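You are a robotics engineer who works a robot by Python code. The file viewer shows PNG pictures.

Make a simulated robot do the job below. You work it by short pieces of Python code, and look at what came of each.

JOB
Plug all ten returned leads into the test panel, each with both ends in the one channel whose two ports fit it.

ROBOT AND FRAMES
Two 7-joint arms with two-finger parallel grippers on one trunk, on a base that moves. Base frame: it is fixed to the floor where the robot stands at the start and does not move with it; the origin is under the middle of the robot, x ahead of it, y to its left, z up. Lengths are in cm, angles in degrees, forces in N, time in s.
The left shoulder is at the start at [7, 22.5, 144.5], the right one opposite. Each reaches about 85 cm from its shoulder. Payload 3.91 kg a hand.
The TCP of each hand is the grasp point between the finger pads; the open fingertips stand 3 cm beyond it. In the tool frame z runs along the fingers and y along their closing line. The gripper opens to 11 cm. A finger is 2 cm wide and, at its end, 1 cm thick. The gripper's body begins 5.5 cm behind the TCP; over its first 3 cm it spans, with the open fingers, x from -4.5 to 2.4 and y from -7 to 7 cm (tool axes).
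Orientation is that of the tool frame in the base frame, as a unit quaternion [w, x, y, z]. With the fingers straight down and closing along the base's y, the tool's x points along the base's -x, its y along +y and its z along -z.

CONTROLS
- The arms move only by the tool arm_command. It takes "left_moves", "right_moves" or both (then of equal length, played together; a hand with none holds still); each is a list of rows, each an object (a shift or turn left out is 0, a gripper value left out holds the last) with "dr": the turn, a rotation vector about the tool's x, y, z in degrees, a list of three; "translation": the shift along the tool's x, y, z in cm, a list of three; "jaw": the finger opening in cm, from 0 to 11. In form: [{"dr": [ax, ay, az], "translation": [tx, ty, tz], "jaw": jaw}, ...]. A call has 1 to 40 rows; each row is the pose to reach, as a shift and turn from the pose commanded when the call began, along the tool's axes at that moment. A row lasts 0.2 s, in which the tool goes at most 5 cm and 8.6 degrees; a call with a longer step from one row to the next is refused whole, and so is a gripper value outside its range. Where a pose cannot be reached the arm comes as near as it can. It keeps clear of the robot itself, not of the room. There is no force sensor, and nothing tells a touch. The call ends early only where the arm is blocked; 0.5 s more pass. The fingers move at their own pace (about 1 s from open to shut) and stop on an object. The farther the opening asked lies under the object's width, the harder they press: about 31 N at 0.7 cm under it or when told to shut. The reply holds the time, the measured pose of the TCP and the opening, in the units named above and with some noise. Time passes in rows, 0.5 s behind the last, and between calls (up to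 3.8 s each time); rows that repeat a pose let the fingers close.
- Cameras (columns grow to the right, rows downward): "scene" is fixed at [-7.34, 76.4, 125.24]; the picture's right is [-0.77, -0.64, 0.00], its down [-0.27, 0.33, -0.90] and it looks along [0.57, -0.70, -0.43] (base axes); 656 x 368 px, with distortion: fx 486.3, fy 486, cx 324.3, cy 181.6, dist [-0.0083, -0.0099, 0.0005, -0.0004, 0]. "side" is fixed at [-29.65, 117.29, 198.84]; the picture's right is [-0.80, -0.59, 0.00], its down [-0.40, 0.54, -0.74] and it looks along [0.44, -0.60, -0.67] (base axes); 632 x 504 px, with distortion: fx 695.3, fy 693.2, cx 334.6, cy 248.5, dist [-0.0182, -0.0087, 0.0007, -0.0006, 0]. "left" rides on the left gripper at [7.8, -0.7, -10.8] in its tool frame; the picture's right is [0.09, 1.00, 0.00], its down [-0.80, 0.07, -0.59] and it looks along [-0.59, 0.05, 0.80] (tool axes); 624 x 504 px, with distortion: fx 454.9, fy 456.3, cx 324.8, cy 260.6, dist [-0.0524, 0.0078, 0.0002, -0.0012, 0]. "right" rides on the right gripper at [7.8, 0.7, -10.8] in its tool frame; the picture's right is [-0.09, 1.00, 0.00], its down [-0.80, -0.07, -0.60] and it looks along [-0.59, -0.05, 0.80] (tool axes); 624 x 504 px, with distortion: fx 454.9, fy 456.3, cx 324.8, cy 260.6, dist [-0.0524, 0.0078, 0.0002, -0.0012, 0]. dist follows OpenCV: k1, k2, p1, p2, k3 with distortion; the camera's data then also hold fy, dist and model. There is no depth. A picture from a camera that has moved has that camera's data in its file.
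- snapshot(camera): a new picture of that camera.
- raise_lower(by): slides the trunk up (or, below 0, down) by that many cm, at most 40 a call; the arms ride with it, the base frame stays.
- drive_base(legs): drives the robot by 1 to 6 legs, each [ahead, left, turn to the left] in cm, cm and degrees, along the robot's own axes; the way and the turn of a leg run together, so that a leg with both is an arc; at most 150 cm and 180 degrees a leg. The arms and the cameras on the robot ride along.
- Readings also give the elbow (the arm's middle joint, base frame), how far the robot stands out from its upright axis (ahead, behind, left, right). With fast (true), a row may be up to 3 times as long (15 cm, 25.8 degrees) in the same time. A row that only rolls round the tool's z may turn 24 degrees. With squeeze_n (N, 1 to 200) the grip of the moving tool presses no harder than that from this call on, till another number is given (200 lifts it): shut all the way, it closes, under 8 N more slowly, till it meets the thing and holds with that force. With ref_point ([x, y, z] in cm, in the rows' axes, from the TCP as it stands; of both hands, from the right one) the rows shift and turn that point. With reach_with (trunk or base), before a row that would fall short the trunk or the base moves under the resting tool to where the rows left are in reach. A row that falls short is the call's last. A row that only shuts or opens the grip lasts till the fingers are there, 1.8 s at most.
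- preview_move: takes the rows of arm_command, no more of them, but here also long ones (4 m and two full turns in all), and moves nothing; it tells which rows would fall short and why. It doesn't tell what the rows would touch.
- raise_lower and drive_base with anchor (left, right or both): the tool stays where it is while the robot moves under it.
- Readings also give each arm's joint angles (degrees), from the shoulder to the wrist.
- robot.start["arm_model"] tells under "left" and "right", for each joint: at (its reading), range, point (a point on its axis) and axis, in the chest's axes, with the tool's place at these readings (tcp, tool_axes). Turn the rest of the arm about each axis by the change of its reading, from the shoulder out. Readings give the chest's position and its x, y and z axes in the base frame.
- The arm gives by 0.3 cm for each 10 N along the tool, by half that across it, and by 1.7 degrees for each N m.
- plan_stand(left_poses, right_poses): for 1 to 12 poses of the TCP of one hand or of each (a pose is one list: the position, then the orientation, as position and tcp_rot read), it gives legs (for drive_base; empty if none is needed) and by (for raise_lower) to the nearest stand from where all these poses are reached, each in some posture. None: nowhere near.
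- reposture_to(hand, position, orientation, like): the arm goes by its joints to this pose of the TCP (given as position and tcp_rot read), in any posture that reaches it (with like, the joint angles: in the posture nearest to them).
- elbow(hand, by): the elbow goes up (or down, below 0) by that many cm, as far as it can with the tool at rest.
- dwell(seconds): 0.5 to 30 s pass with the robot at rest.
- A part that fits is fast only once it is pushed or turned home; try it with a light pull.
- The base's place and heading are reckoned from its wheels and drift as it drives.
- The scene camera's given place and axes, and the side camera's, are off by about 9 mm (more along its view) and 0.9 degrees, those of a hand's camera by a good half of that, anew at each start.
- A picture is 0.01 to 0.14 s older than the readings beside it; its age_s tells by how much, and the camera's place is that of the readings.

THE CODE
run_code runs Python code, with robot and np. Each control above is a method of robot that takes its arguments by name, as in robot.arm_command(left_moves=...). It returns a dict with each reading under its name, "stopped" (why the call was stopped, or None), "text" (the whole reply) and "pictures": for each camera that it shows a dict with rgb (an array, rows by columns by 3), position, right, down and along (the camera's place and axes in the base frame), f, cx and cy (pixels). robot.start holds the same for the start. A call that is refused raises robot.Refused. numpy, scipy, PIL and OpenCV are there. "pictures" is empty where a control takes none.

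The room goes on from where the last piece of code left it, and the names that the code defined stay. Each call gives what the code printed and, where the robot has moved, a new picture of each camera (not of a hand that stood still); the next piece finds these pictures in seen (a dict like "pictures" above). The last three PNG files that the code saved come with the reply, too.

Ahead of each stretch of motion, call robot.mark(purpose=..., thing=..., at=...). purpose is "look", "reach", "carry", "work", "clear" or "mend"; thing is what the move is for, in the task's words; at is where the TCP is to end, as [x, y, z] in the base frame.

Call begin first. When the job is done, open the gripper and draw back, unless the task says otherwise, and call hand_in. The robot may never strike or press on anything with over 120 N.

Request:
begin()

```text
The code runs in /workdir/runs/start0.
t: 0.0
left_position: [51.85, 29.97, 113.8]
left_tcp_rot: [-0.002, 0.001, 1.0, 0.0]
left_finger_gap: 11.01
left_joint angles: [88.4, 51.4, -95.1, 86.6, -83.5, -0.7, 125.2]
left_elbow: [27.59, 44.93, 143.92]
right_position: [29.5, -39.27, 102.51]
right_tcp_rot: [-0.001, 0.0, 1.0, 0.0]
right_finger_gap: 10.99
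right_joint angles: [-18.2, -5.1, 28.5, 121.4, 18.7, -103.6, -46.8]
right_elbow: [-0.8, -21.08, 115.56]
trunk travel left (down, up): [-94.0, 0.0]
robot x, y, heading: [-0.17, -0.09, 0.3]
stands out: [57.3, 26.5, 51.7, 46.3]
chest position: [0.47, 0.09, 144.49]
chest axes: [[1.0, 0.0, -0.0031], [0.0, 1.0, -0.0005], [0.0031, 0.0005, 1.0]]
at 0 s; pictures: scene, right, left, side
```

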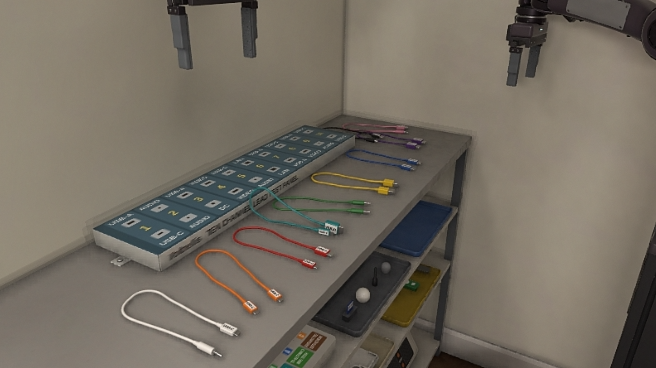

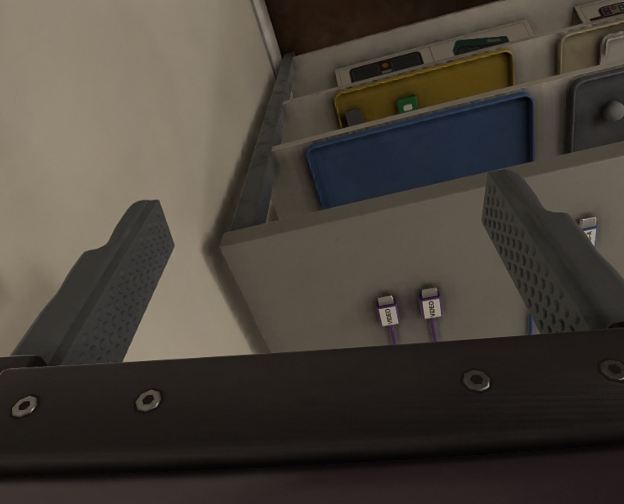

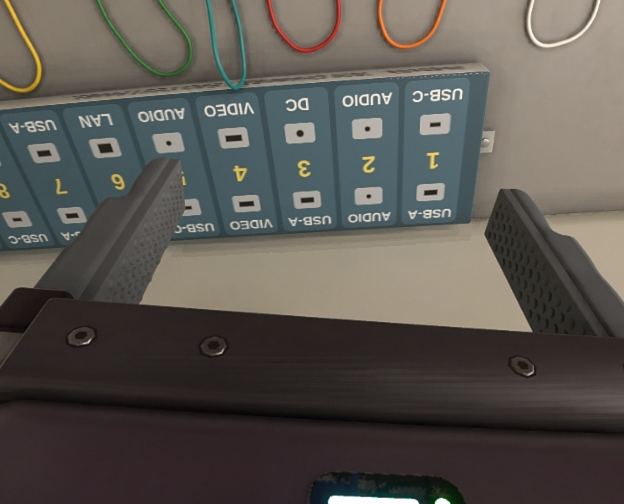

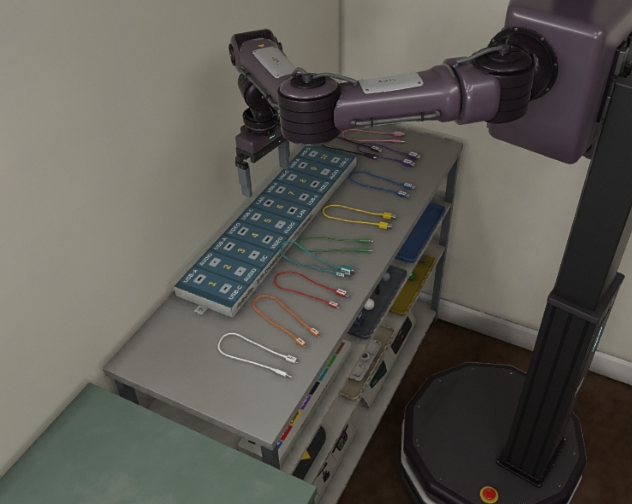

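```python
import numpy as np, cv2
from PIL import Image
print(robot.start.keys())
for k,v in robot.start.items():
    if k not in('pictures','text'): print(k,v)
for c,p in robot.start['pictures'].items():
    print(c,{k:(v if k!='rgb' else v.shape) for k,v in p.items()})
def save(p,name,box=None,s=2):
    a=p['rgb'] if isinstance(p,dict) else p
    if box is not None:
        x0,y0,x1,y1=box; a=a[y0:y1,x0:x1]
    a=cv2.resize(np.ascontiguousarray(a),None,fx=s,fy=s,interpolation=cv2.INTER_CUBIC)
    Image.fromarray(a).save(name)
P0=robot.start['pictures']
save(P0['scene'],'a.png',(80,110,480,368),4)
save(P0['side'],'b.png',(160,110,470,400),4)
save(P0['left'],'c.png',(0,0,624,300),2.5)
```

```text
dict_keys(['stopped', 'text', 't', 'left_position', 'left_tcp_rot', 'left_finger_gap', 'left_joint angles', 'left_elbow', 'right_position', 'right_tcp_rot', 'right_finger_gap', 'right_joint angles', 'right_elbow', 'trunk travel left (down, up)', 'robot x, y, heading', 'stands out', 'chest position', 'chest axes', 'pictures', 'arm_model'])
stopped None
t 0.0
left_position [51.85, 29.97, 113.8]
left_tcp_rot [-0.002, 0.001, 1.0, 0.0]
left_finger_gap 11.01
left_joint angles [88.4, 51.4, -95.1, 86.6, -83.5, -0.7, 125.2]
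left_elbow [27.59, 44.93, 143.92]
right_position [29.5, -39.27, 102.51]
right_tcp_rot [-0.001, 0.0, 1.0, 0.0]
right_finger_gap 10.99
right_joint angles [-18.2, -5.1, 28.5, 121.4, 18.7, -103.6, -46.8]
right_elbow [-0.8, -21.08, 115.56]
trunk travel left (down, up) [-94.0, 0.0]
robot x, y, heading [-0.17, -0.09, 0.3]
stands out [57.3, 26.5, 51.7, 46.3]
chest position [0.47, 0.09, 144.49]
chest axes [[1.0, 0.0, -0.0031], [0.0, 1.0, -0.0005], [0.0031, 0.0005, 1.0]]
arm_model {'left': {'at': [88.41, 51.39, -95.15, 86.55, -83.48, -0.67, 125.2], 'range': [[-66.0, 170.0], [-23.0, 147.0], [-147.0, 147.0], [2.0, 144.0], [-84.0, 84.0], [-115.0, 115.0], [-172.0, 172.0]], 'point': [[6.56, 15.43, 0.05], [6.56, 22.43, 0.05], [12.17, 29.46, -0.09], [26.82, 44.63, -0.62], [51.11, 29.92, -3.77], [51.1, 29.85, -11.27], [51.13, 29.86, -16.77]], 'axis': [[0.0, -1.0, -0.0005], [0.0247, -0.0005, 0.9997], [-0.6239, -0.7814, 0.0151], [-0.0947, 0.0565, -0.9939], [-0.5761, -0.8173, 0.0085], [-0.8174, 0.5761, -0.0037], [-0.0049, -0.0005, 1.0]], 'slides': [False, False, False, False, False, False, False], 'tcp': [51.19, 29.86, -30.27], 'tool_axes': [[-1.0, -0.0005, -0.0049], [-0.0005, 1.0, 0.0005], [0.0049, 0.0005, -1.0]]}, 'right': {'at': [-18.16, -5.12, 28.52, 121.37, 18.66, -103.58, -46.8], 'range': [[-66.0, 170.0], [-23.0, 147.0], [-147.0, 147.0], [2.0, 144.0], [-84.0, 84.0], [-115.0, 115.0], [-172.0, 172.0]], 'point': [[6.56, -15.57, 0.03], [6.56, -22.57, 0.03], [3.79, -21.76, -8.5], [-1.02, -20.83, -29.01], [23.89, -34.07, -24.49], [28.87, -39.39, -22.71], [28.89, -39.39, -28.21]], 'axis': [[0.0, -1.0, -0.0005], [-0.9511, -0.0002, 0.3088], [-0.3075, 0.0897, -0.9473], [-0.4783, -0.8752, 0.0724], [0.1657, -0.1709, -0.9713], [-0.7291, -0.6844, -0.0039], [0.0051, 0.0003, -1.0]], 'slides': [False,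 False, False, False, False, False, False], 'tcp': [28.96, -39.38, -41.71], 'tool_axes': [[-1.0, 0.0001, -0.0051], [0.0001, 1.0, 0.0003], [0.0051, 0.0003, -1.0]]}}
scene {'position': array([ -7.34,  76.4 , 125.24]), 'right': array([-0.7713, -0.6365,  0.    ]), 'down': array([-0.2744,  0.3325, -0.9023]), 'along': array([ 0.5743, -0.6959, -0.4311]), 'f': 486.3, 'cx': 324.3, 'cy': 181.6, 'fy': 486.0, 'dist': array([-0.0083, -0.0099,  0.0005, -0.0004,  0.    ]), 'model': 'radial', 'age_s': 0.082, 'rgb': (368, 656, 3)}
right {'position': array([ 21.88, -38.59, 113.44]), 'right': array([ 8.700e-02,  9.962e-01, -2.000e-04]), 'down': array([ 0.8016, -0.0699,  0.5938]), 'along': array([ 0.5915, -0.0518, -0.8047]), 'f': 454.9, 'cx': 324.8, 'cy': 260.6, 'fy': 456.3, 'dist': array([-0.0524,  0.0078,  0.0002, -0.0012,  0.    ]), 'model': 'radial', 'age_s': 0.049, 'rgb': (504, 624, 3)}
left {'position': array([ 44.28,  29.41, 124.61]), 'right': array([-8.92e-02,  9.96e-01,  8.00e-04]), 'down': array([0.8019, 0.0713, 0.5932]), 'along': array([ 0.5908,  0.0536, -0.8051]), 'f': 454.9, 'cx': 324.8, 'cy': 260.6, 'fy': 456.3, 'dist': array([-0.0524,  0.0078,  0.0002, -0.0012,  0.    ]), 'model': 'radial', 'age_s': 0.052, 'rgb': (504, 624, 3)}
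side {'position': array([-29.65, 117.29, 198.84]), 'right': array([-0.8048, -0.5935,  0.    ]), 'down': array([-0.3974,  0.5389, -0.7427]), 'along': array([ 0.4408, -0.5977, -0.6696]), 'f': 695.3, 'cx': 334.6, 'cy': 248.5, 'fy': 693.2, 'dist': array([-0.0182, -0.0087,  0.0007, -0.0006,  0.    ]), 'model': 'radial', 'age_s': 0.104, 'rgb': (504, 632, 3)}
at 0 s; pictures: a.png, b.png, c.png
```

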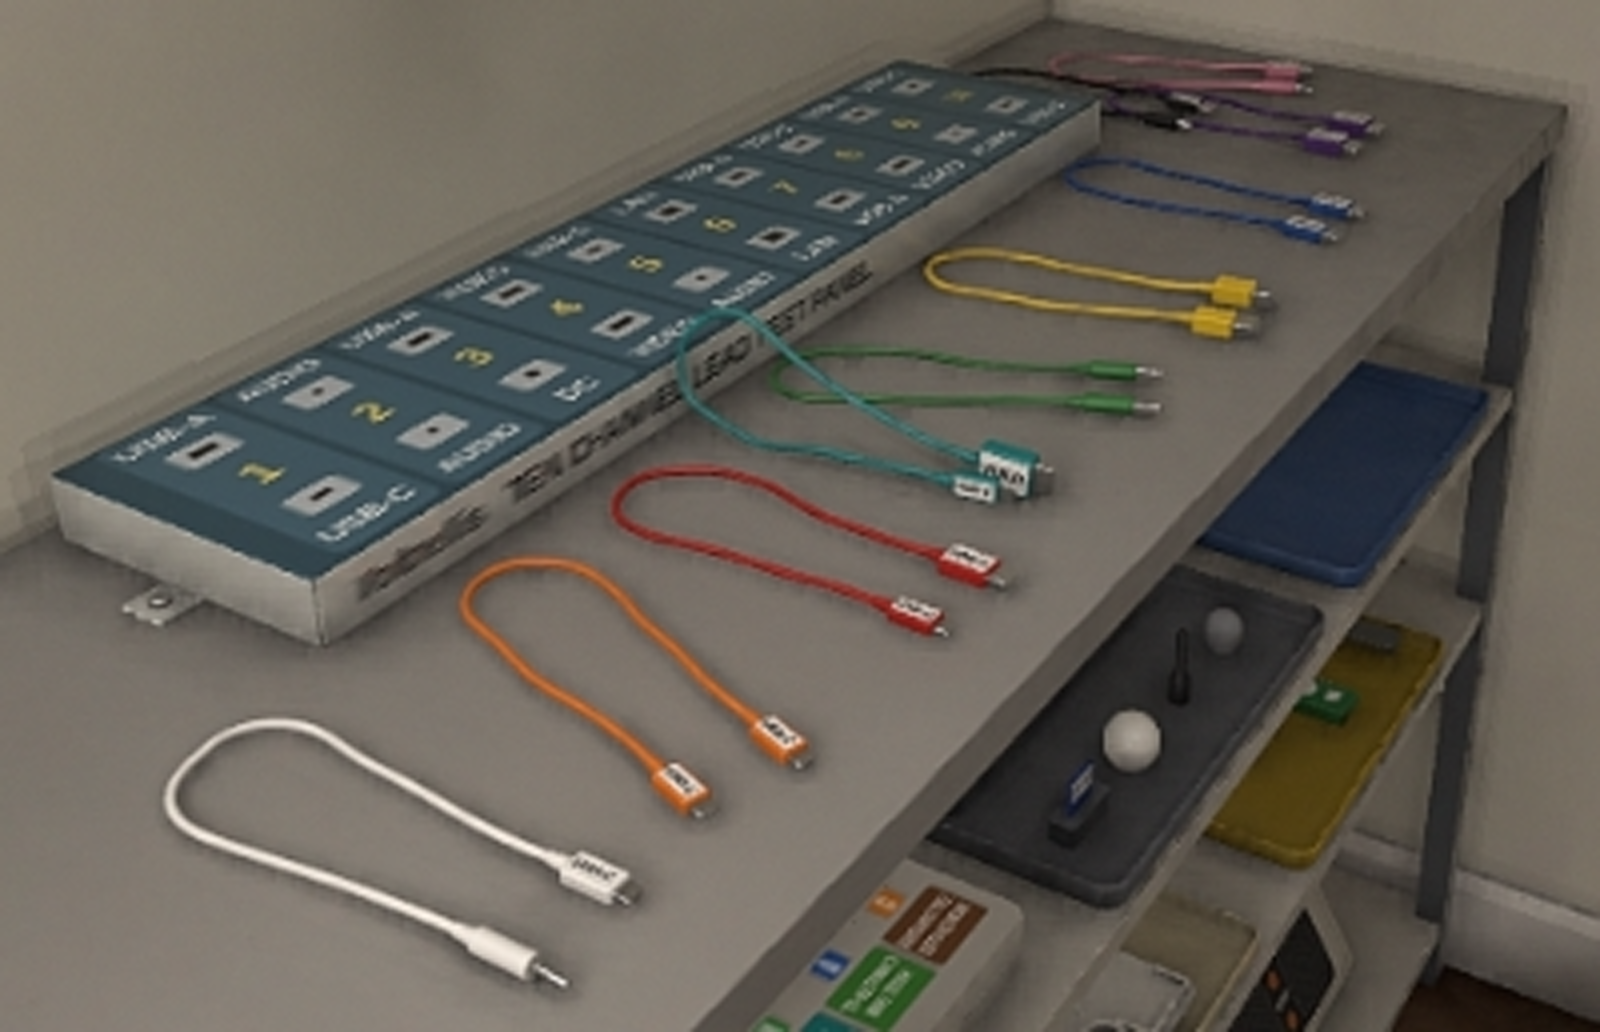

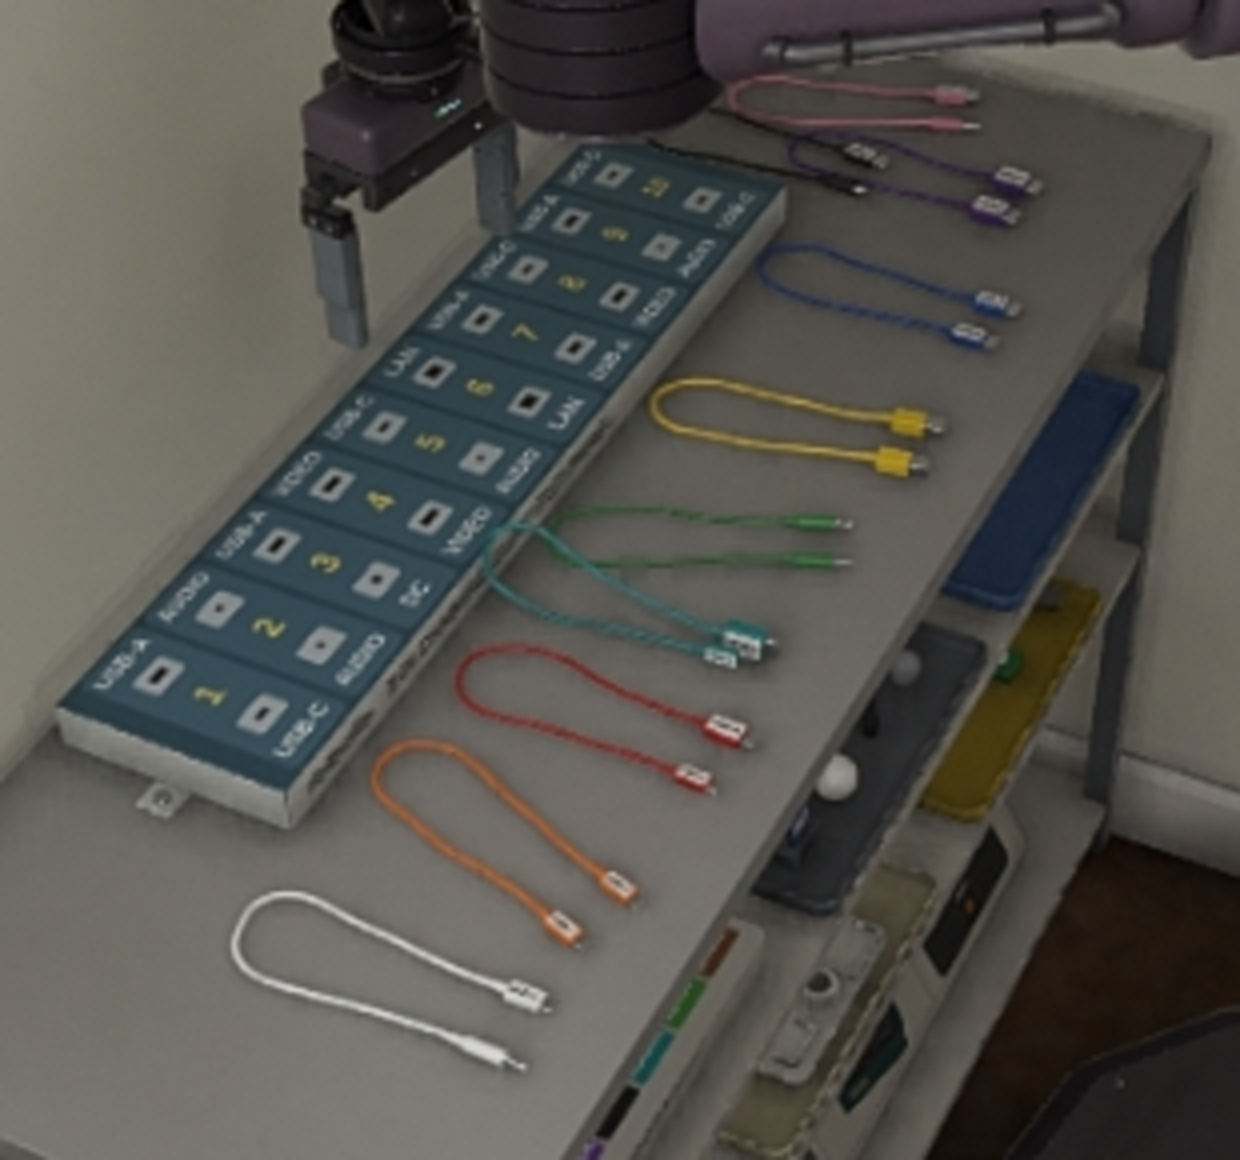

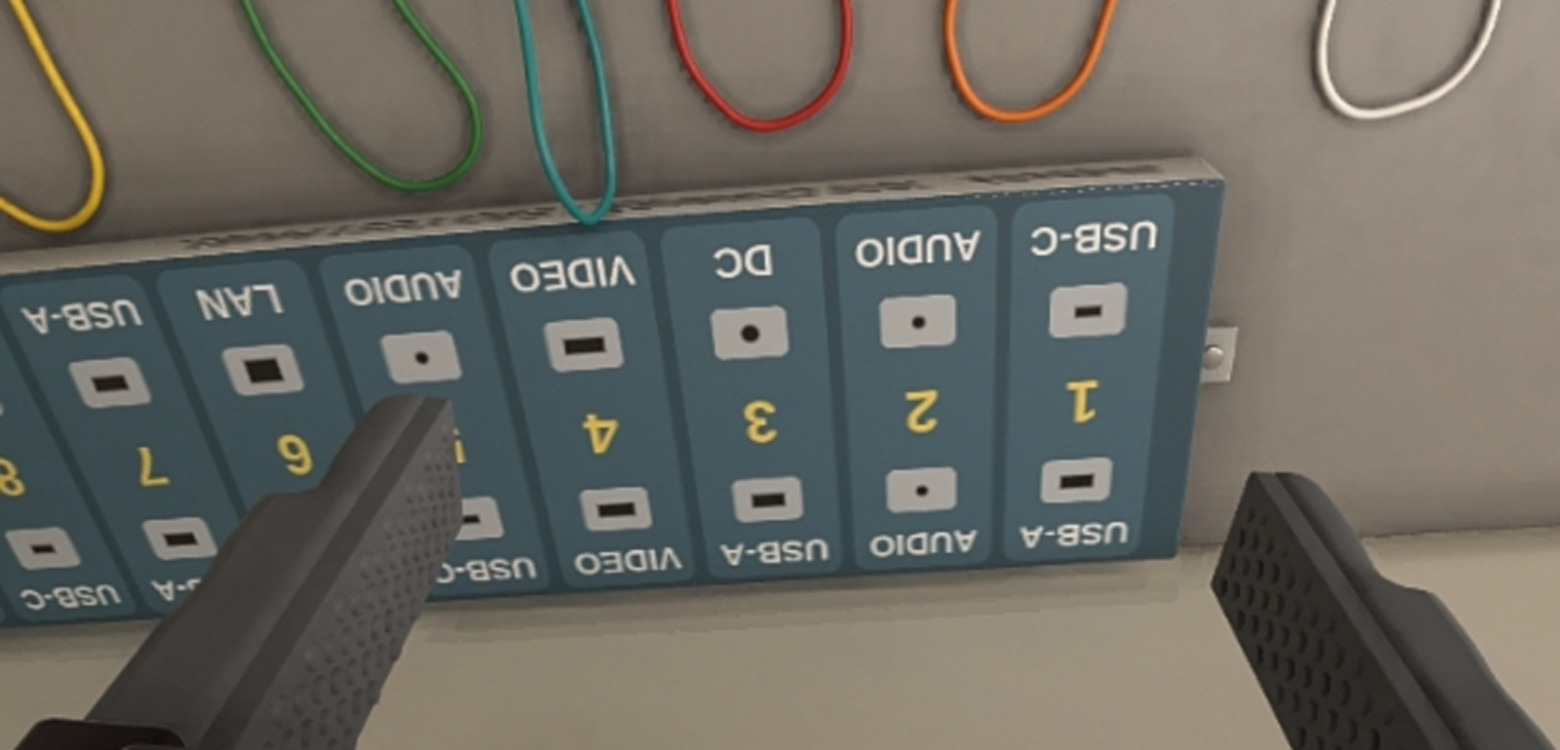

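```python
from scipy.spatial.transform import Rotation as Rot
from scipy.optimize import least_squares
np.set_printoptions(precision=3,suppress=True,linewidth=160)
def K_of(p): return np.array([[p['f'],0,p['cx']],[0,p['fy'],p['cy']],[0,0,1.]])
def Rc_of(p):
    M=np.array([p['right'],p['down'],p['along']]).T
    U,_,Vt=np.linalg.svd(M); return U@Vt
def proj(p,X):
    X=np.atleast_2d(np.array(X,float)); Xc=(X-p['position'])@Rc_of(p)
    uv,_=cv2.projectPoints(Xc.reshape(-1,1,3),np.zeros(3),np.zeros(3),K_of(p),np.array(p['dist'],float))
    return uv.reshape(-1,2)
def ray(p,uv):
    uv=np.atleast_2d(np.array(uv,float))
    n=cv2.undistortPoints(uv.reshape(-1,1,2),K_of(p),np.array(p['dist'],float)).reshape(-1,2)
    d=np.c_[n,np.ones(len(n))]@Rc_of(p).T
    return d/np.linalg.norm(d,axis=1)[:,None]
def onz(p,uv,z):
    d=ray(p,uv); t=(z-p['position'][2])/d[:,2]
    return p['position']+d*t[:,None]
def tri(obs):
    A=np.zeros((3,3));b=np.zeros(3)
    for p,uv in obs:
        d=ray(p,uv)[0]; M=np.eye(3)-np.outer(d,d); A+=M; b+=M@p['position']
    X=np.linalg.solve(A,b)
    return X,[np.round(proj(p,X)[0]-uv,1) for p,uv in obs]
def cs(u,v,box,s): return np.array([box[0]+(u+.5)/s-.5,box[1]+(v+.5)/s-.5])
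sc=lambda u,v:(P0['scene'],cs(u,v,(80,110),4))
sd=lambda u,v:(P0['side'],cs(u,v,(160,110),4))
lf=lambda u,v:(P0['left'],cs(u,v,(0,0),2.5))
pts={'1n':[sc(322,495),sd(262,714),lf(1088,311)],'1f':[sc(203,451),sd(158,677),lf(1076,482)],
'2n':[sc(433,430),sd(321,646),lf(918,322)],'2f':[sc(318,391),sd(219,608),lf(921,491)],
'4n':[sc(622,324),sd(430,518),lf(584,346)],'4f':[sc(511,293),sd(331,484),lf(616,510)],
'7n':[sc(842,200),sd(575,348),lf(110,383)],'7f':[sc(739,176),sd(481,319),lf(180,539)],
'10n':[sc(1006,104),sd(702,200)],'10f':[sc(912,87),sd(612,175)],
'cornerTop':[sc(317,581),sd(285,793),lf(1224,179)],'cornerBot':[sc(323,643),sd(289,828),lf(1202,158)],
'cornerTopFar':[sc(52,474),sd(58,709),lf(1176,557)],
'white aud':[sc(567,984),sd(525,1067)],'white C':[sc(594,872),sd(524,993)],
'or1':[sc(680,783),sd(561,924)],'or2':[sc(778,735),sd(619,883)],'red1':[sc(915,610),sd(692,775)],'red2':[sc(968,557),sd(727,726)],
'yel1':[sc(1212,322),sd(894,461)],'blue1':[sc(1302,222),sd(967,334)],'pur1':[sc(1326,136),sd(990,206)],'pink':[sc(1285,69),sd(952,95)],
'benchcorner':[sc(1567,105),sd(1211,143)]}
for k,o in pts.items(): print(k,*tri(o))
```

```text
1n [58.072 40.701 83.178] [array([-3.1, -2.7]), array([1.5, 2.2]), array([-3.2, -0.1])]
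1f [65.265 41.901 83.046] [array([-3.2, -2.1]), array([1.7, 1.9]), array([-2.8,  0.4])]
2n [59.132 34.419 83.133] [array([-3.1, -2.6]), array([1.6, 2.4]), array([-3.4,  0.1])]
2f [66.308 35.557 83.07 ] [array([-3.2, -2.5]), array([1.9, 2.5]), array([-3.3,  0.8])]
4n [61.388 21.719 82.834] [array([-3.2, -2.8]), array([1.7, 3.3]), array([-4.8,  0.9])]
4f [68.646 22.846 82.705] [array([-3.2, -2.6]), array([1.9, 3.4]), array([-4.4,  1.8])]
7n [65.157  2.012 81.952] [array([-3. , -2.2]), array([2.2, 4.2]), array([-6.5,  3.9])]
7f [72.635  3.013 81.724] [array([-3. , -1.7]), array([2.2, 4. ]), array([-6.2,  4. ])]
10n [ 73.202 -23.352  78.169] [array([-1.9,  0.2]), array([ 1.8, -0.3])]
10f [ 81.013 -22.298  77.91 ] [array([-1.8,  0.3]), array([ 1.7, -0.4])]
cornerTop [52.867 44.43  83.079] [array([-3.6, -2.7]), array([1.4, 1.9]), array([-3.5, -1.1])]
cornerBot [52.873 44.526 80.205] [array([-2.9, -2.6]), array([1.4, 1.9]), array([-2.7, -0.3])]
cornerTopFar [68.392 47.078 82.948] [array([-3.2, -1.4]), array([1.5, 1.1]), array([-2.4, -0.2])]
white aud [33.207 48.182 77.482] [array([ 1.1, -1.4]), array([-0.6,  0.8])]
white C [36.466 44.26  77.549] [array([ 1., -1.]), array([-0.6,  0.7])]
or1 [38.454 38.494 76.657] [array([ 0.8, -0.6]), array([-0.5,  0.4])]
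or2 [37.873 33.848 76.348] [array([ 0.8, -0.5]), array([-0.5,  0.3])]
red1 [39.789 23.797 75.893] [array([-0.5,  0.2]), array([ 0.4, -0.1])]
red2 [40.365 19.441 76.2  ] [array([-0.3,  0.1]), array([ 0.2, -0.1])]
yel1 [46.4   -9.135 75.21 ] [array([-1.9, -0. ]), array([1.6, 0. ])]
blue1 [ 49.499 -23.765  75.756] [array([-2.6, -0.2]), array([2.2, 0.2])]
pur1 [ 57.013 -39.341  75.16 ] [array([-2.8, -0.3]), array([2.6, 0.3])]
pink [ 68.529 -52.397  74.164] [array([-3.1, -0.2]), array([3. , 0.2])]
benchcorner [ 47.19  -57.396  74.931] [array([-3.8, -1. ]), array([3.5, 1. ])]
at 0 s; pictures: none, as the robot has not moved
```

```python
import time,datetime
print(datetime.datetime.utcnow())
S={}
for c in ['scene','side','left','right']:
    L=[robot.snapshot(camera=c) for i in range(6)]
    if c=='left':
        print(L[0]['text'])
        for r in L: print(r.get('t'),r.get('left_position'),r.get('left_tcp_rot'),r['pictures'][c]['position'],r['pictures'][c]['along'],r['pictures'][c]['right'])
    p=dict(L[0]['pictures'][c]); 
    st=np.array([r['pictures'][c]['rgb'] for r in L],float)
    print(c,'noise',st.std(0).mean())
    p['rgb']=st.mean(0).round().astype(np.uint8); S[c]=p
save(S['scene'],'a.png',(290,110,480,210),8)
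save(S['side'],'b.png',(300,110,470,210),8)
save(S['right'],'c.png',(200,150,624,360),3.5)
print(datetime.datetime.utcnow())
```

```text
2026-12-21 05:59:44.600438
scene noise 0.6742104440817823
side noise 0.6629801188169603
taken
None None None [ 44.28  29.41 124.61] [ 0.591  0.054 -0.805] [-0.089  0.996  0.001]
None None None [ 44.28  29.41 124.61] [ 0.591  0.054 -0.805] [-0.089  0.996  0.001]
None None None [ 44.28  29.41 124.61] [ 0.591  0.054 -0.805] [-0.089  0.996  0.001]
None None None [ 44.28  29.41 124.61] [ 0.591  0.054 -0.805] [-0.089  0.996  0.001]
None None None [ 44.28  29.41 124.61] [ 0.591  0.054 -0.805] [-0.089  0.996  0.001]
None None None [ 44.28  29.41 124.61] [ 0.591  0.054 -0.805] [-0.089  0.996  0.001]
left noise 2.7186192009441643
right noise 3.4732194881897676
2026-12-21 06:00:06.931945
at 0 s; pictures: a.png, b.png, c.png
```

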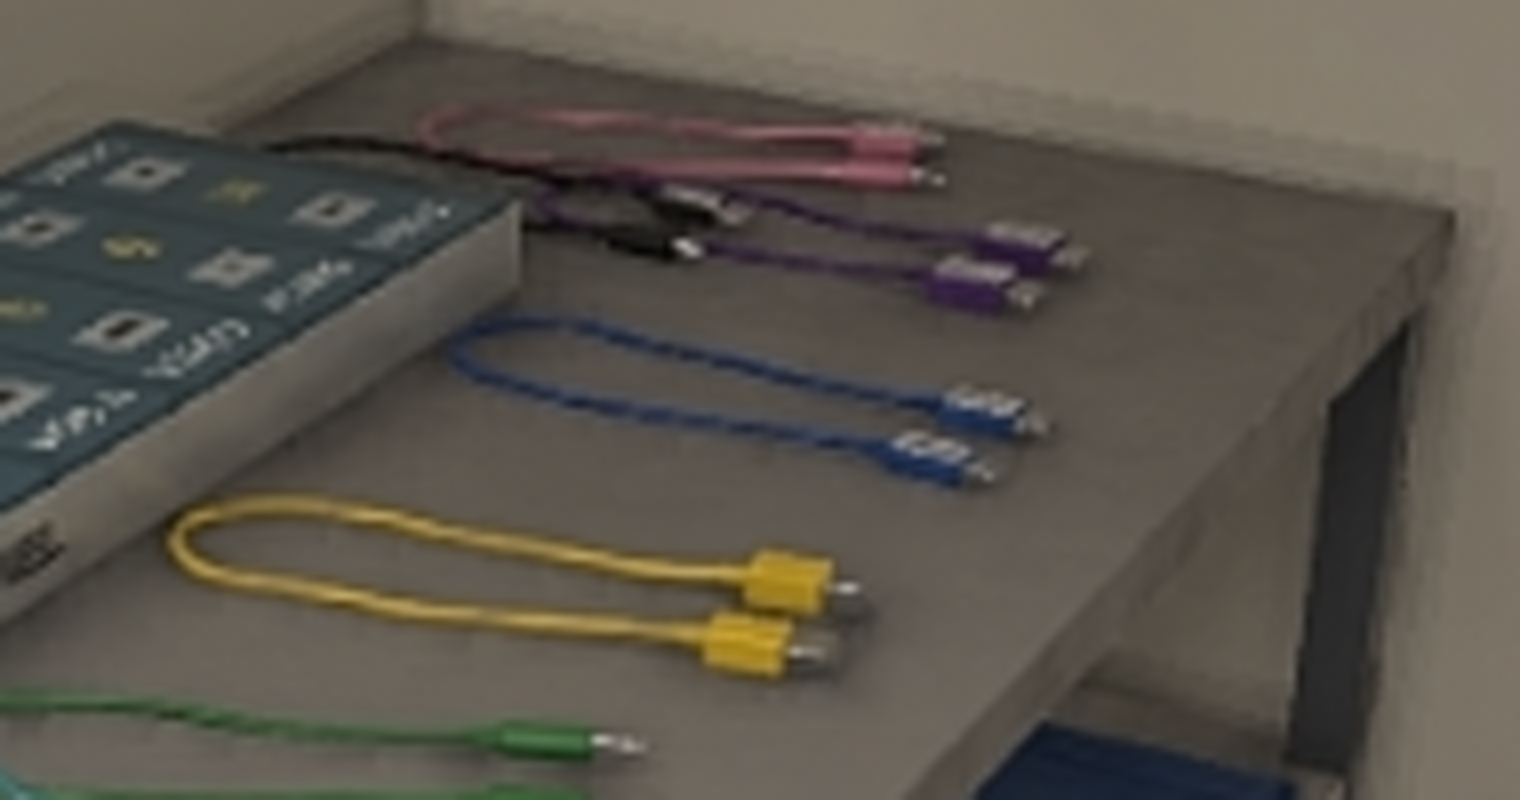

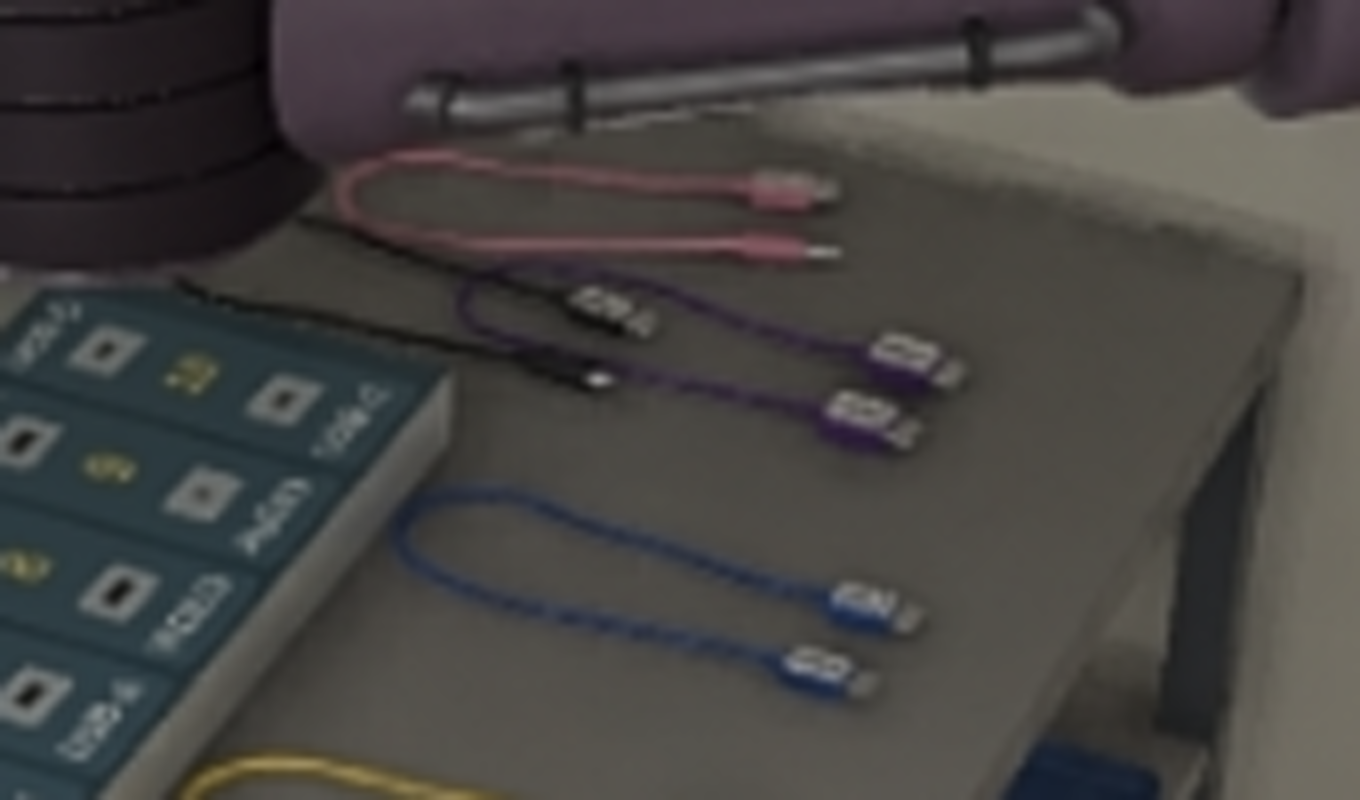

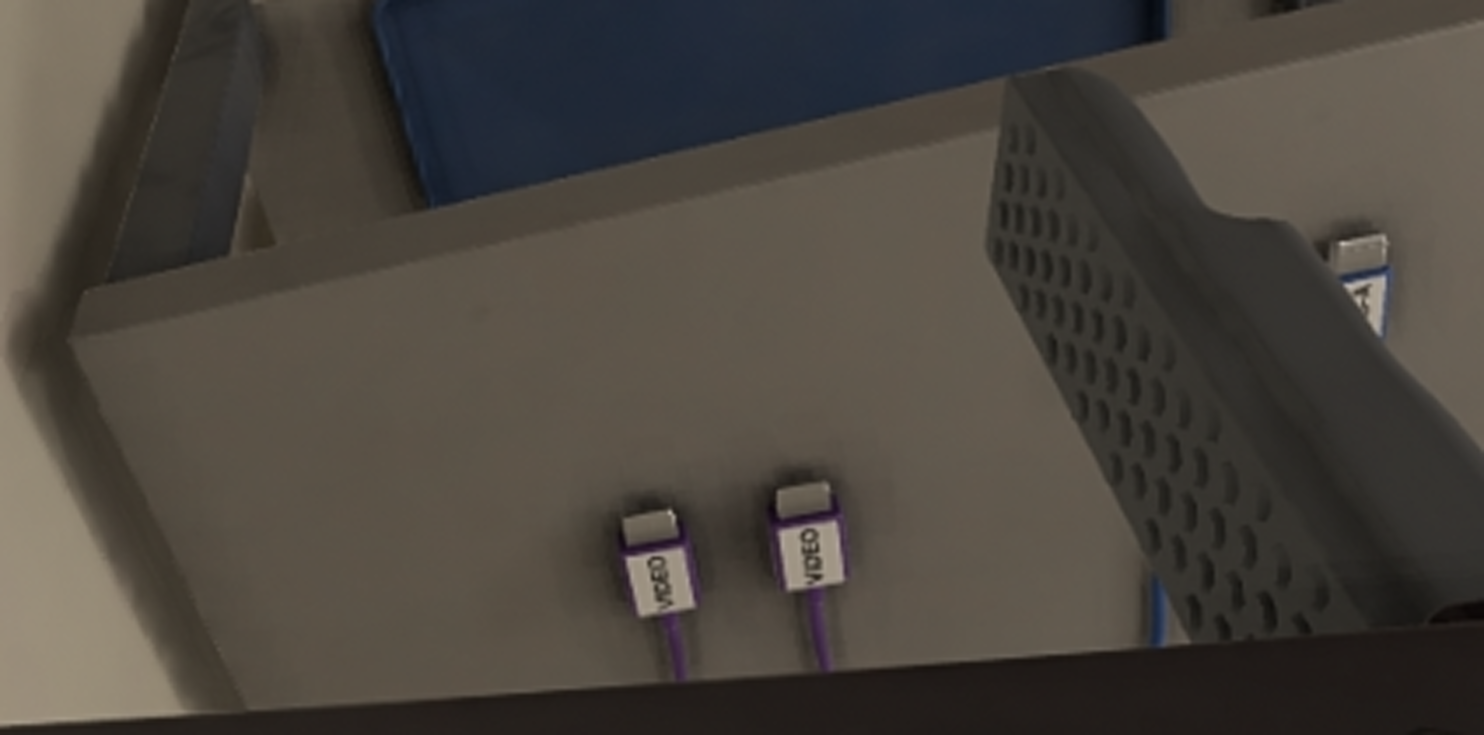

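```python
s2=lambda u,v:(P0['scene'],cs(u,v,(290,110),8))
d2=lambda u,v:(P0['side'],cs(u,v,(300,110),8))
r2=lambda u,v:(P0['right'],cs(u,v,(200,150),3.5))
name=lambda p:[k for k in P0 if P0[k] is p][0]
ports={(1,0):pts['1n'],(1,1):pts['1f'],(2,0):pts['2n'],(2,1):pts['2f'],(4,0):pts['4n'],(4,1):pts['4f'],(7,0):pts['7n'],(7,1):pts['7f'],
(3,0):[sc(533,374),sd(376,580),lf(750,333)],(3,1):[sc(418,341),sd(277,545),lf(768,499)],
(5,0):[sc(702,278),sd(481,458),lf(421,357)],(6,0):[sc(774,237),sd(528,401),lf(263,371)],(8,1):[sc(799,144),sd(527,269),lf(42,549)],
(10,0):[s2(331,209),d2(285,399)],(10,1):[s2(146,173),d2(107,350)],(8,0):[s2(123,328),d2(119,591)]}
free={'purA':([s2(1018,238),d2(906,350),r2(659,584)],1.1),'purB':([s2(975,270),d2(862,407),r2(811,555)],1.1),
'bc':([s2(1455,213),d2(1303,272),r2(74,341)],0),'blueA':([s2(984,400),d2(863,600),r2(1361,308)],0.8),
'cb':(pts['cornerBot'],0),'wC':(pts['white C'],.7),'o1':(pts['or1'],.7),'o2':(pts['or2'],.7),'r1':(pts['red1'],.7),'r2':(pts['red2'],.8)}
cams=['scene','side','left','right']
def pert(p,d):
    q=dict(p); R=Rot.from_rotvec(np.radians(d[3:6])).as_matrix()@Rc_of(p)
    q['position']=p['position']+d[:3]; q['right'],q['down'],q['along']=R.T; return q
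fk=list(free)
def unpack(x):
    C={c:pert(P0[c],x[6*i:6*i+6]) for i,c in enumerate(cams)}
    return C,x[24:31],x[31:].reshape(-1,2)
def portX(pp,ch,row):
    x0,y0,z0,yaw,pitch,rs,zb=pp; c,s=np.cos(np.radians(yaw)),np.sin(np.radians(yaw))
    u=row*rs; v=-(ch-1)*pitch
    return np.array([x0+c*u-s*v,y0+s*u+c*v,z0])
def res(x):
    C,pp,F=unpack(x); r=[]
    for (ch,row),o in ports.items():
        for p,uv in o: r+=list((proj(C[name(p)],portX(pp,ch,row))[0]-uv)/0.3)
    for k,f in zip(fk,F):
        for p,uv in free[k][0]: r+=list((proj(C[name(p)],[f[0],f[1],pp[6]+free[k][1]])[0]-uv)/0.6)
    for i,c in enumerate(cams):
        s=(0.5,0.5) if i<2 else (0.3,0.3)
        r+=list(x[6*i:6*i+3]/s[0])+list(x[6*i+3:6*i+6]/s[1])
    return np.array(r)
x0=np.r_[np.zeros(24),58,40.7,83,10,6.5,7.4,80,np.array([tri(free[k][0])[0][:2] for k in fk]).ravel()]
sol=least_squares(res,x0); C0,pp,F=unpack(sol.x)
print(sol.cost,len(sol.fun)); print(sol.x[:24].reshape(4,6)); print(pp); print(dict(zip(fk,F)))
cov=np.linalg.inv(sol.jac.T@sol.jac); print(np.sqrt(np.diag(cov))[24:31])
```

```text
130.5632057570799 164
[[ 0.055  0.748 -0.093 -1.17  -0.236  0.084]
 [-0.007  0.121 -0.381  0.278 -0.279 -0.713]
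 [-0.393 -0.406  1.025 -0.294 -0.045  0.155]
 [ 0.375  0.093 -0.855 -0.368 -0.302 -0.027]]
[57.816 40.542 83.71   9.434  6.413  7.212 80.703]
{'purA': array([ 52.172, -35.324]), 'purB': array([ 51.498, -31.323]), 'bc': array([ 43.68 , -49.542]), 'blueA': array([ 44.747, -18.734]), 'cb': array([52.575, 44.351]), 'wC': array([33.811, 46.509]), 'o1': array([35.073, 41.605]), 'o2': array([34.345, 37.472]), 'r1': array([35.855, 28.331]), 'r2': array([36.574, 24.074])}
[0.273 0.225 0.269 0.171 0.023 0.031 0.265]
at 0 s; pictures: none, as the robot has not moved
```

```python
def q2R(q): return Rot.from_quat([q[1],q[2],q[3],q[0]]).as_matrix()
def R2q(R):
    x,y,z,w=Rot.from_matrix(R).as_quat(); return [float(w),float(x),float(y),float(z)]
ims=[]
for h in ['left','right']:
    p=S[h]; R=q2R(robot.start[h+'_tcp_rot']); t=np.array(robot.start[h+'_position'])
    print(h,R.T@(p['position']-t),(R.T@Rc_of(p)).T)
    for sy in(-1,1):
        X=np.array([[1,5.5*sy,3],[-1,5.5*sy,3],[1,6.5*sy,3],[1,5.5*sy,-3],[-1,5.5*sy,-3]])
        uv=proj(p,X@R.T+t); print(uv)
        c=uv[0].astype(int); box=(c[0]-55,c[1]-25,c[0]+55,c[1]+85)
        a=cv2.resize(p['rgb'][box[1]:box[3],box[0]:box[2]],None,fx=6,fy=6,interpolation=cv2.INTER_CUBIC)
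        a=np.clip(a*1.6,0,255).astype(np.uint8)
        for u in uv: cv2.circle(a,(int((u[0]-box[0]+.5)*6),int((u[1]-box[1]+.5)*6)),4,(255,0,0),-1)
        print(box); ims.append(a)
Image.fromarray(np.vstack([np.hstack(ims[:2]),np.hstack(ims[2:])])).save('a.png')
def topview(p,z,xr,yr,s,grid=10):
    xs=np.arange(xr[1],xr[0],-1/s); ys=np.arange(yr[1],yr[0],-1/s)
    XX,YY=np.meshgrid(xs,ys,indexing='ij'); uv=proj(p,np.c_[XX.ravel(),YY.ravel(),np.full(XX.size,z)]).astype(np.float32)
    a=cv2.remap(p['rgb'],uv[:,0].reshape(XX.shape),uv[:,1].reshape(XX.shape),cv2.INTER_CUBIC)
    if grid:
        for x in np.arange(np.ceil(xr[0]/grid)*grid,xr[1],grid):
            r=int((xr[1]-x)*s); a[r,::4]=255; cv2.putText(a,str(int(x)),(2,r-2),0,.45,(255,255,0),1)
        for y in np.arange(np.ceil(yr[0]/grid)*grid+grid,yr[1],grid):
            c=int((yr[1]-y)*s); a[::4,c]=255; cv2.putText(a,str(int(y)),(c+2,12),0,.45,(255,255,0),1)
    return a
q=dict(C0['side']); q['rgb']=S['side']['rgb']; a=topview(q,81,(20,95),(-60,70),11); Image.fromarray(a).save('b.png')
q=dict(C0['scene']); q['rgb']=S['scene']['rgb']; a=topview(q,81,(20,95),(-60,70),11); Image.fromarray(a).save('c.png')
```

```text
left [  7.612  -0.575 -10.78 ] [[ 0.091  0.996 -0.   ]
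 [-0.799  0.073 -0.596]
 [-0.594  0.055  0.803]]
[[155.792 159.467]
 [162.849 212.35 ]
 [125.062 157.133]
 [ 75.039 273.648]
 [ 94.216 337.166]]
(np.int64(100), np.int64(134), np.int64(210), np.int64(244))
[[484.849 187.108]
 [468.743 236.135]
 [512.983 189.699]
 [556.789 307.199]
 [526.512 364.054]]
(np.int64(429), np.int64(162), np.int64(539), np.int64(272))
right [  7.642   0.68  -10.915] [[-0.087  0.996  0.   ]
 [-0.8   -0.07  -0.595]
 [-0.593 -0.052  0.803]]
[[161.544 186.204]
 [177.583 235.063]
 [133.451 188.662]
 [ 88.771 304.565]
 [118.867 361.336]]
(np.int64(106), np.int64(161), np.int64(216), np.int64(271))
[[487.613 160.226]
 [480.886 212.548]
 [517.847 158.057]
 [564.358 272.568]
 [546.192 335.37 ]]
(np.int64(432), np.int64(135), np.int64(542), np.int64(245))
Traceback (most recent call last):
  File "code5", line 28, in <module>
    q=dict(C0['side']); q['rgb']=S['side']['rgb']; a=topview(q,81,(20,95),(-60,70),11); Image.fromarray(a).save('b.png')
                                                     ~~~~~~~^^^^^^^^^^^^^^^^^^^^^^^^^^
  File "code5", line 24, in topview
    r=int((xr[1]-x)*s); a[r,::4]=255; cv2.putText(a,str(int(x)),(2,r-2),0,.45,(255,255,0),1)
                        ~^^^^^^^
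IndexError: index 825 is out of bounds for axis 0 with size 825
at 0 s; pictures: a.png
```

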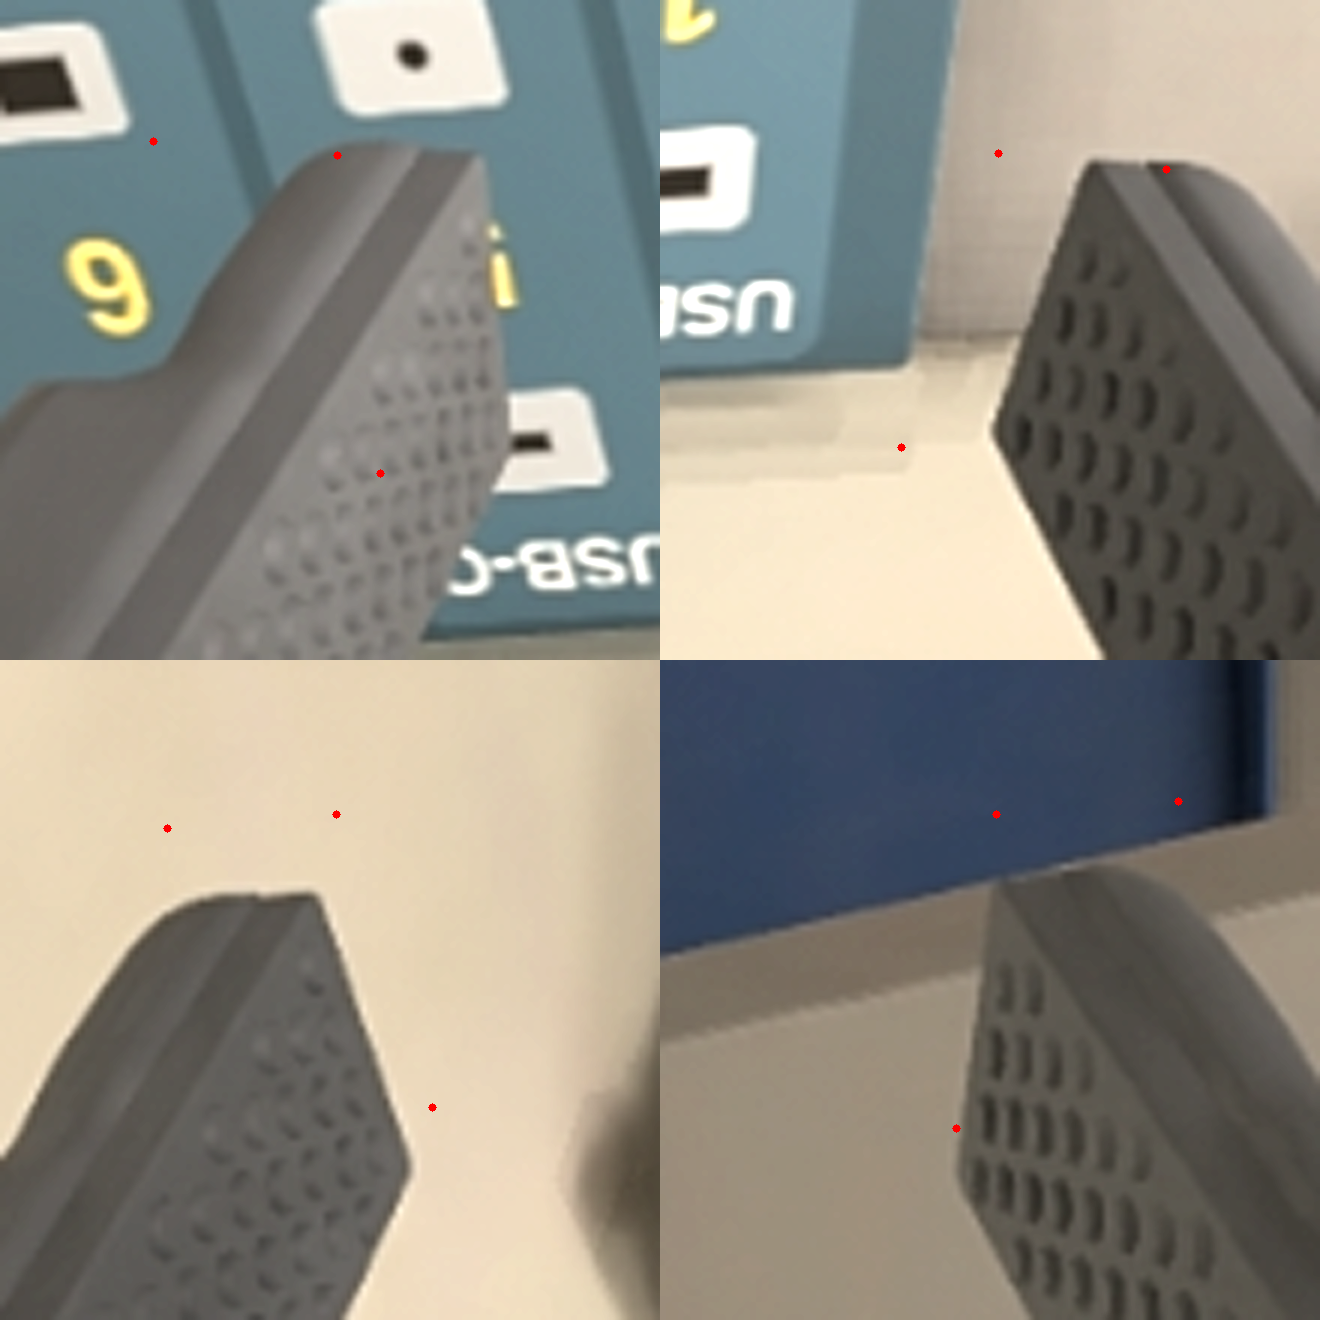

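```python
FT={'left':[((1,-1),(179.7,159.2)),((-1,-1),(184.5,206.8)),((1,1),(500.2,188.3)),((-1,1),(484.0,233.7))],
    'right':[((1,-1),(158.3,199.3)),((-1,-1),(174.2,245.2)),((1,1),(488.2,171.3)),((-1,1),(481.0,220.0))]}
def res2(x):
    r=res(x[:-1]); C,_,_=unpack(x[:-1]); e=[]
    for h in FT:
        R=q2R(robot.start[h+'_tcp_rot']); t=np.array(robot.start[h+'_position'])
        for (sx,sy),uv in FT[h]: e+=list((proj(C[h],R@np.array([sx*x[-1],sy*5.5,3])+t)[0]-uv)/1.0)
    return np.r_[r,e]
sol=least_squares(res2,np.r_[sol.x[:len(x0)],0.9]); C0,pp,F=unpack(sol.x[:-1])
print(sol.cost,sol.x[-1]); print(sol.x[:24].reshape(4,6)); print(pp); print(sol.fun[-16:])
def Rz(a): return Rot.from_euler('z',a,degrees=True).as_matrix()
PB={'R':Rz(pp[3]),'t':np.array([pp[0],pp[1],0])}
def b2w(X): return np.array(X,float)@PB['R'].T+PB['t']
def w2b(X): return (np.array(X,float)-PB['t'])@PB['R']
def topview(p,z,xr,yr,s,grid=10,f=b2w):
    xs=np.arange(xr[1],xr[0],-1/s); ys=np.arange(yr[1],yr[0],-1/s)
    XX,YY=np.meshgrid(xs,ys,indexing='ij'); uv=proj(p,f(np.c_[XX.ravel(),YY.ravel(),np.full(XX.size,z)])).astype(np.float32)
    a=cv2.remap(p['rgb'],uv[:,0].reshape(XX.shape),uv[:,1].reshape(XX.shape),cv2.INTER_CUBIC)
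    if grid:
        for x in np.arange(np.floor(xr[0]/grid)*grid+grid,xr[1],grid):
            r=min(int(round((xr[1]-x)*s)),a.shape[0]-1); a[r,::6]=255; cv2.putText(a,'%g'%round(x,2),(2,r-2),0,.45,(255,255,0),1)
        for y in np.arange(np.floor(yr[0]/grid)*grid+grid,yr[1],grid):
            c=min(int(round((yr[1]-y)*s)),a.shape[1]-1); a[::6,c]=255; cv2.putText(a,'%g'%round(y,2),(c+2,12),0,.45,(255,255,0),1)
    return a
o=[]
for c in['side','scene']:
    q=dict(C0[c]); q['rgb']=S[c]['rgb']; o.append(topview(q,pp[6]+.3,(-35,20),(-100,35),11))
Image.fromarray(np.vstack(o)).save('a.png')
print('robot in panel axes',w2b([0,0,0]))
```

```text
151.53018780414166 0.9350942109308632
[[ 0.434  0.631 -0.54  -1.151 -0.139 -0.016]
 [ 0.234 -0.078 -0.63   0.385 -0.277 -0.791]
 [-0.073 -0.594  0.393 -0.33   0.001  0.022]
 [-0.162  0.268 -0.443 -0.516 -0.039 -0.417]]
[58.117 40.289 83.099  9.303  6.41   7.209 80.223]
[ 0.44   0.415  0.467  1.182 -0.875 -0.624 -0.338 -1.178 -0.482 -0.647 -0.534 -1.099  0.047  0.599  1.115  1.094]
robot in panel axes [-63.865 -30.365   0.   ]
at 0 s; pictures: a.png
```

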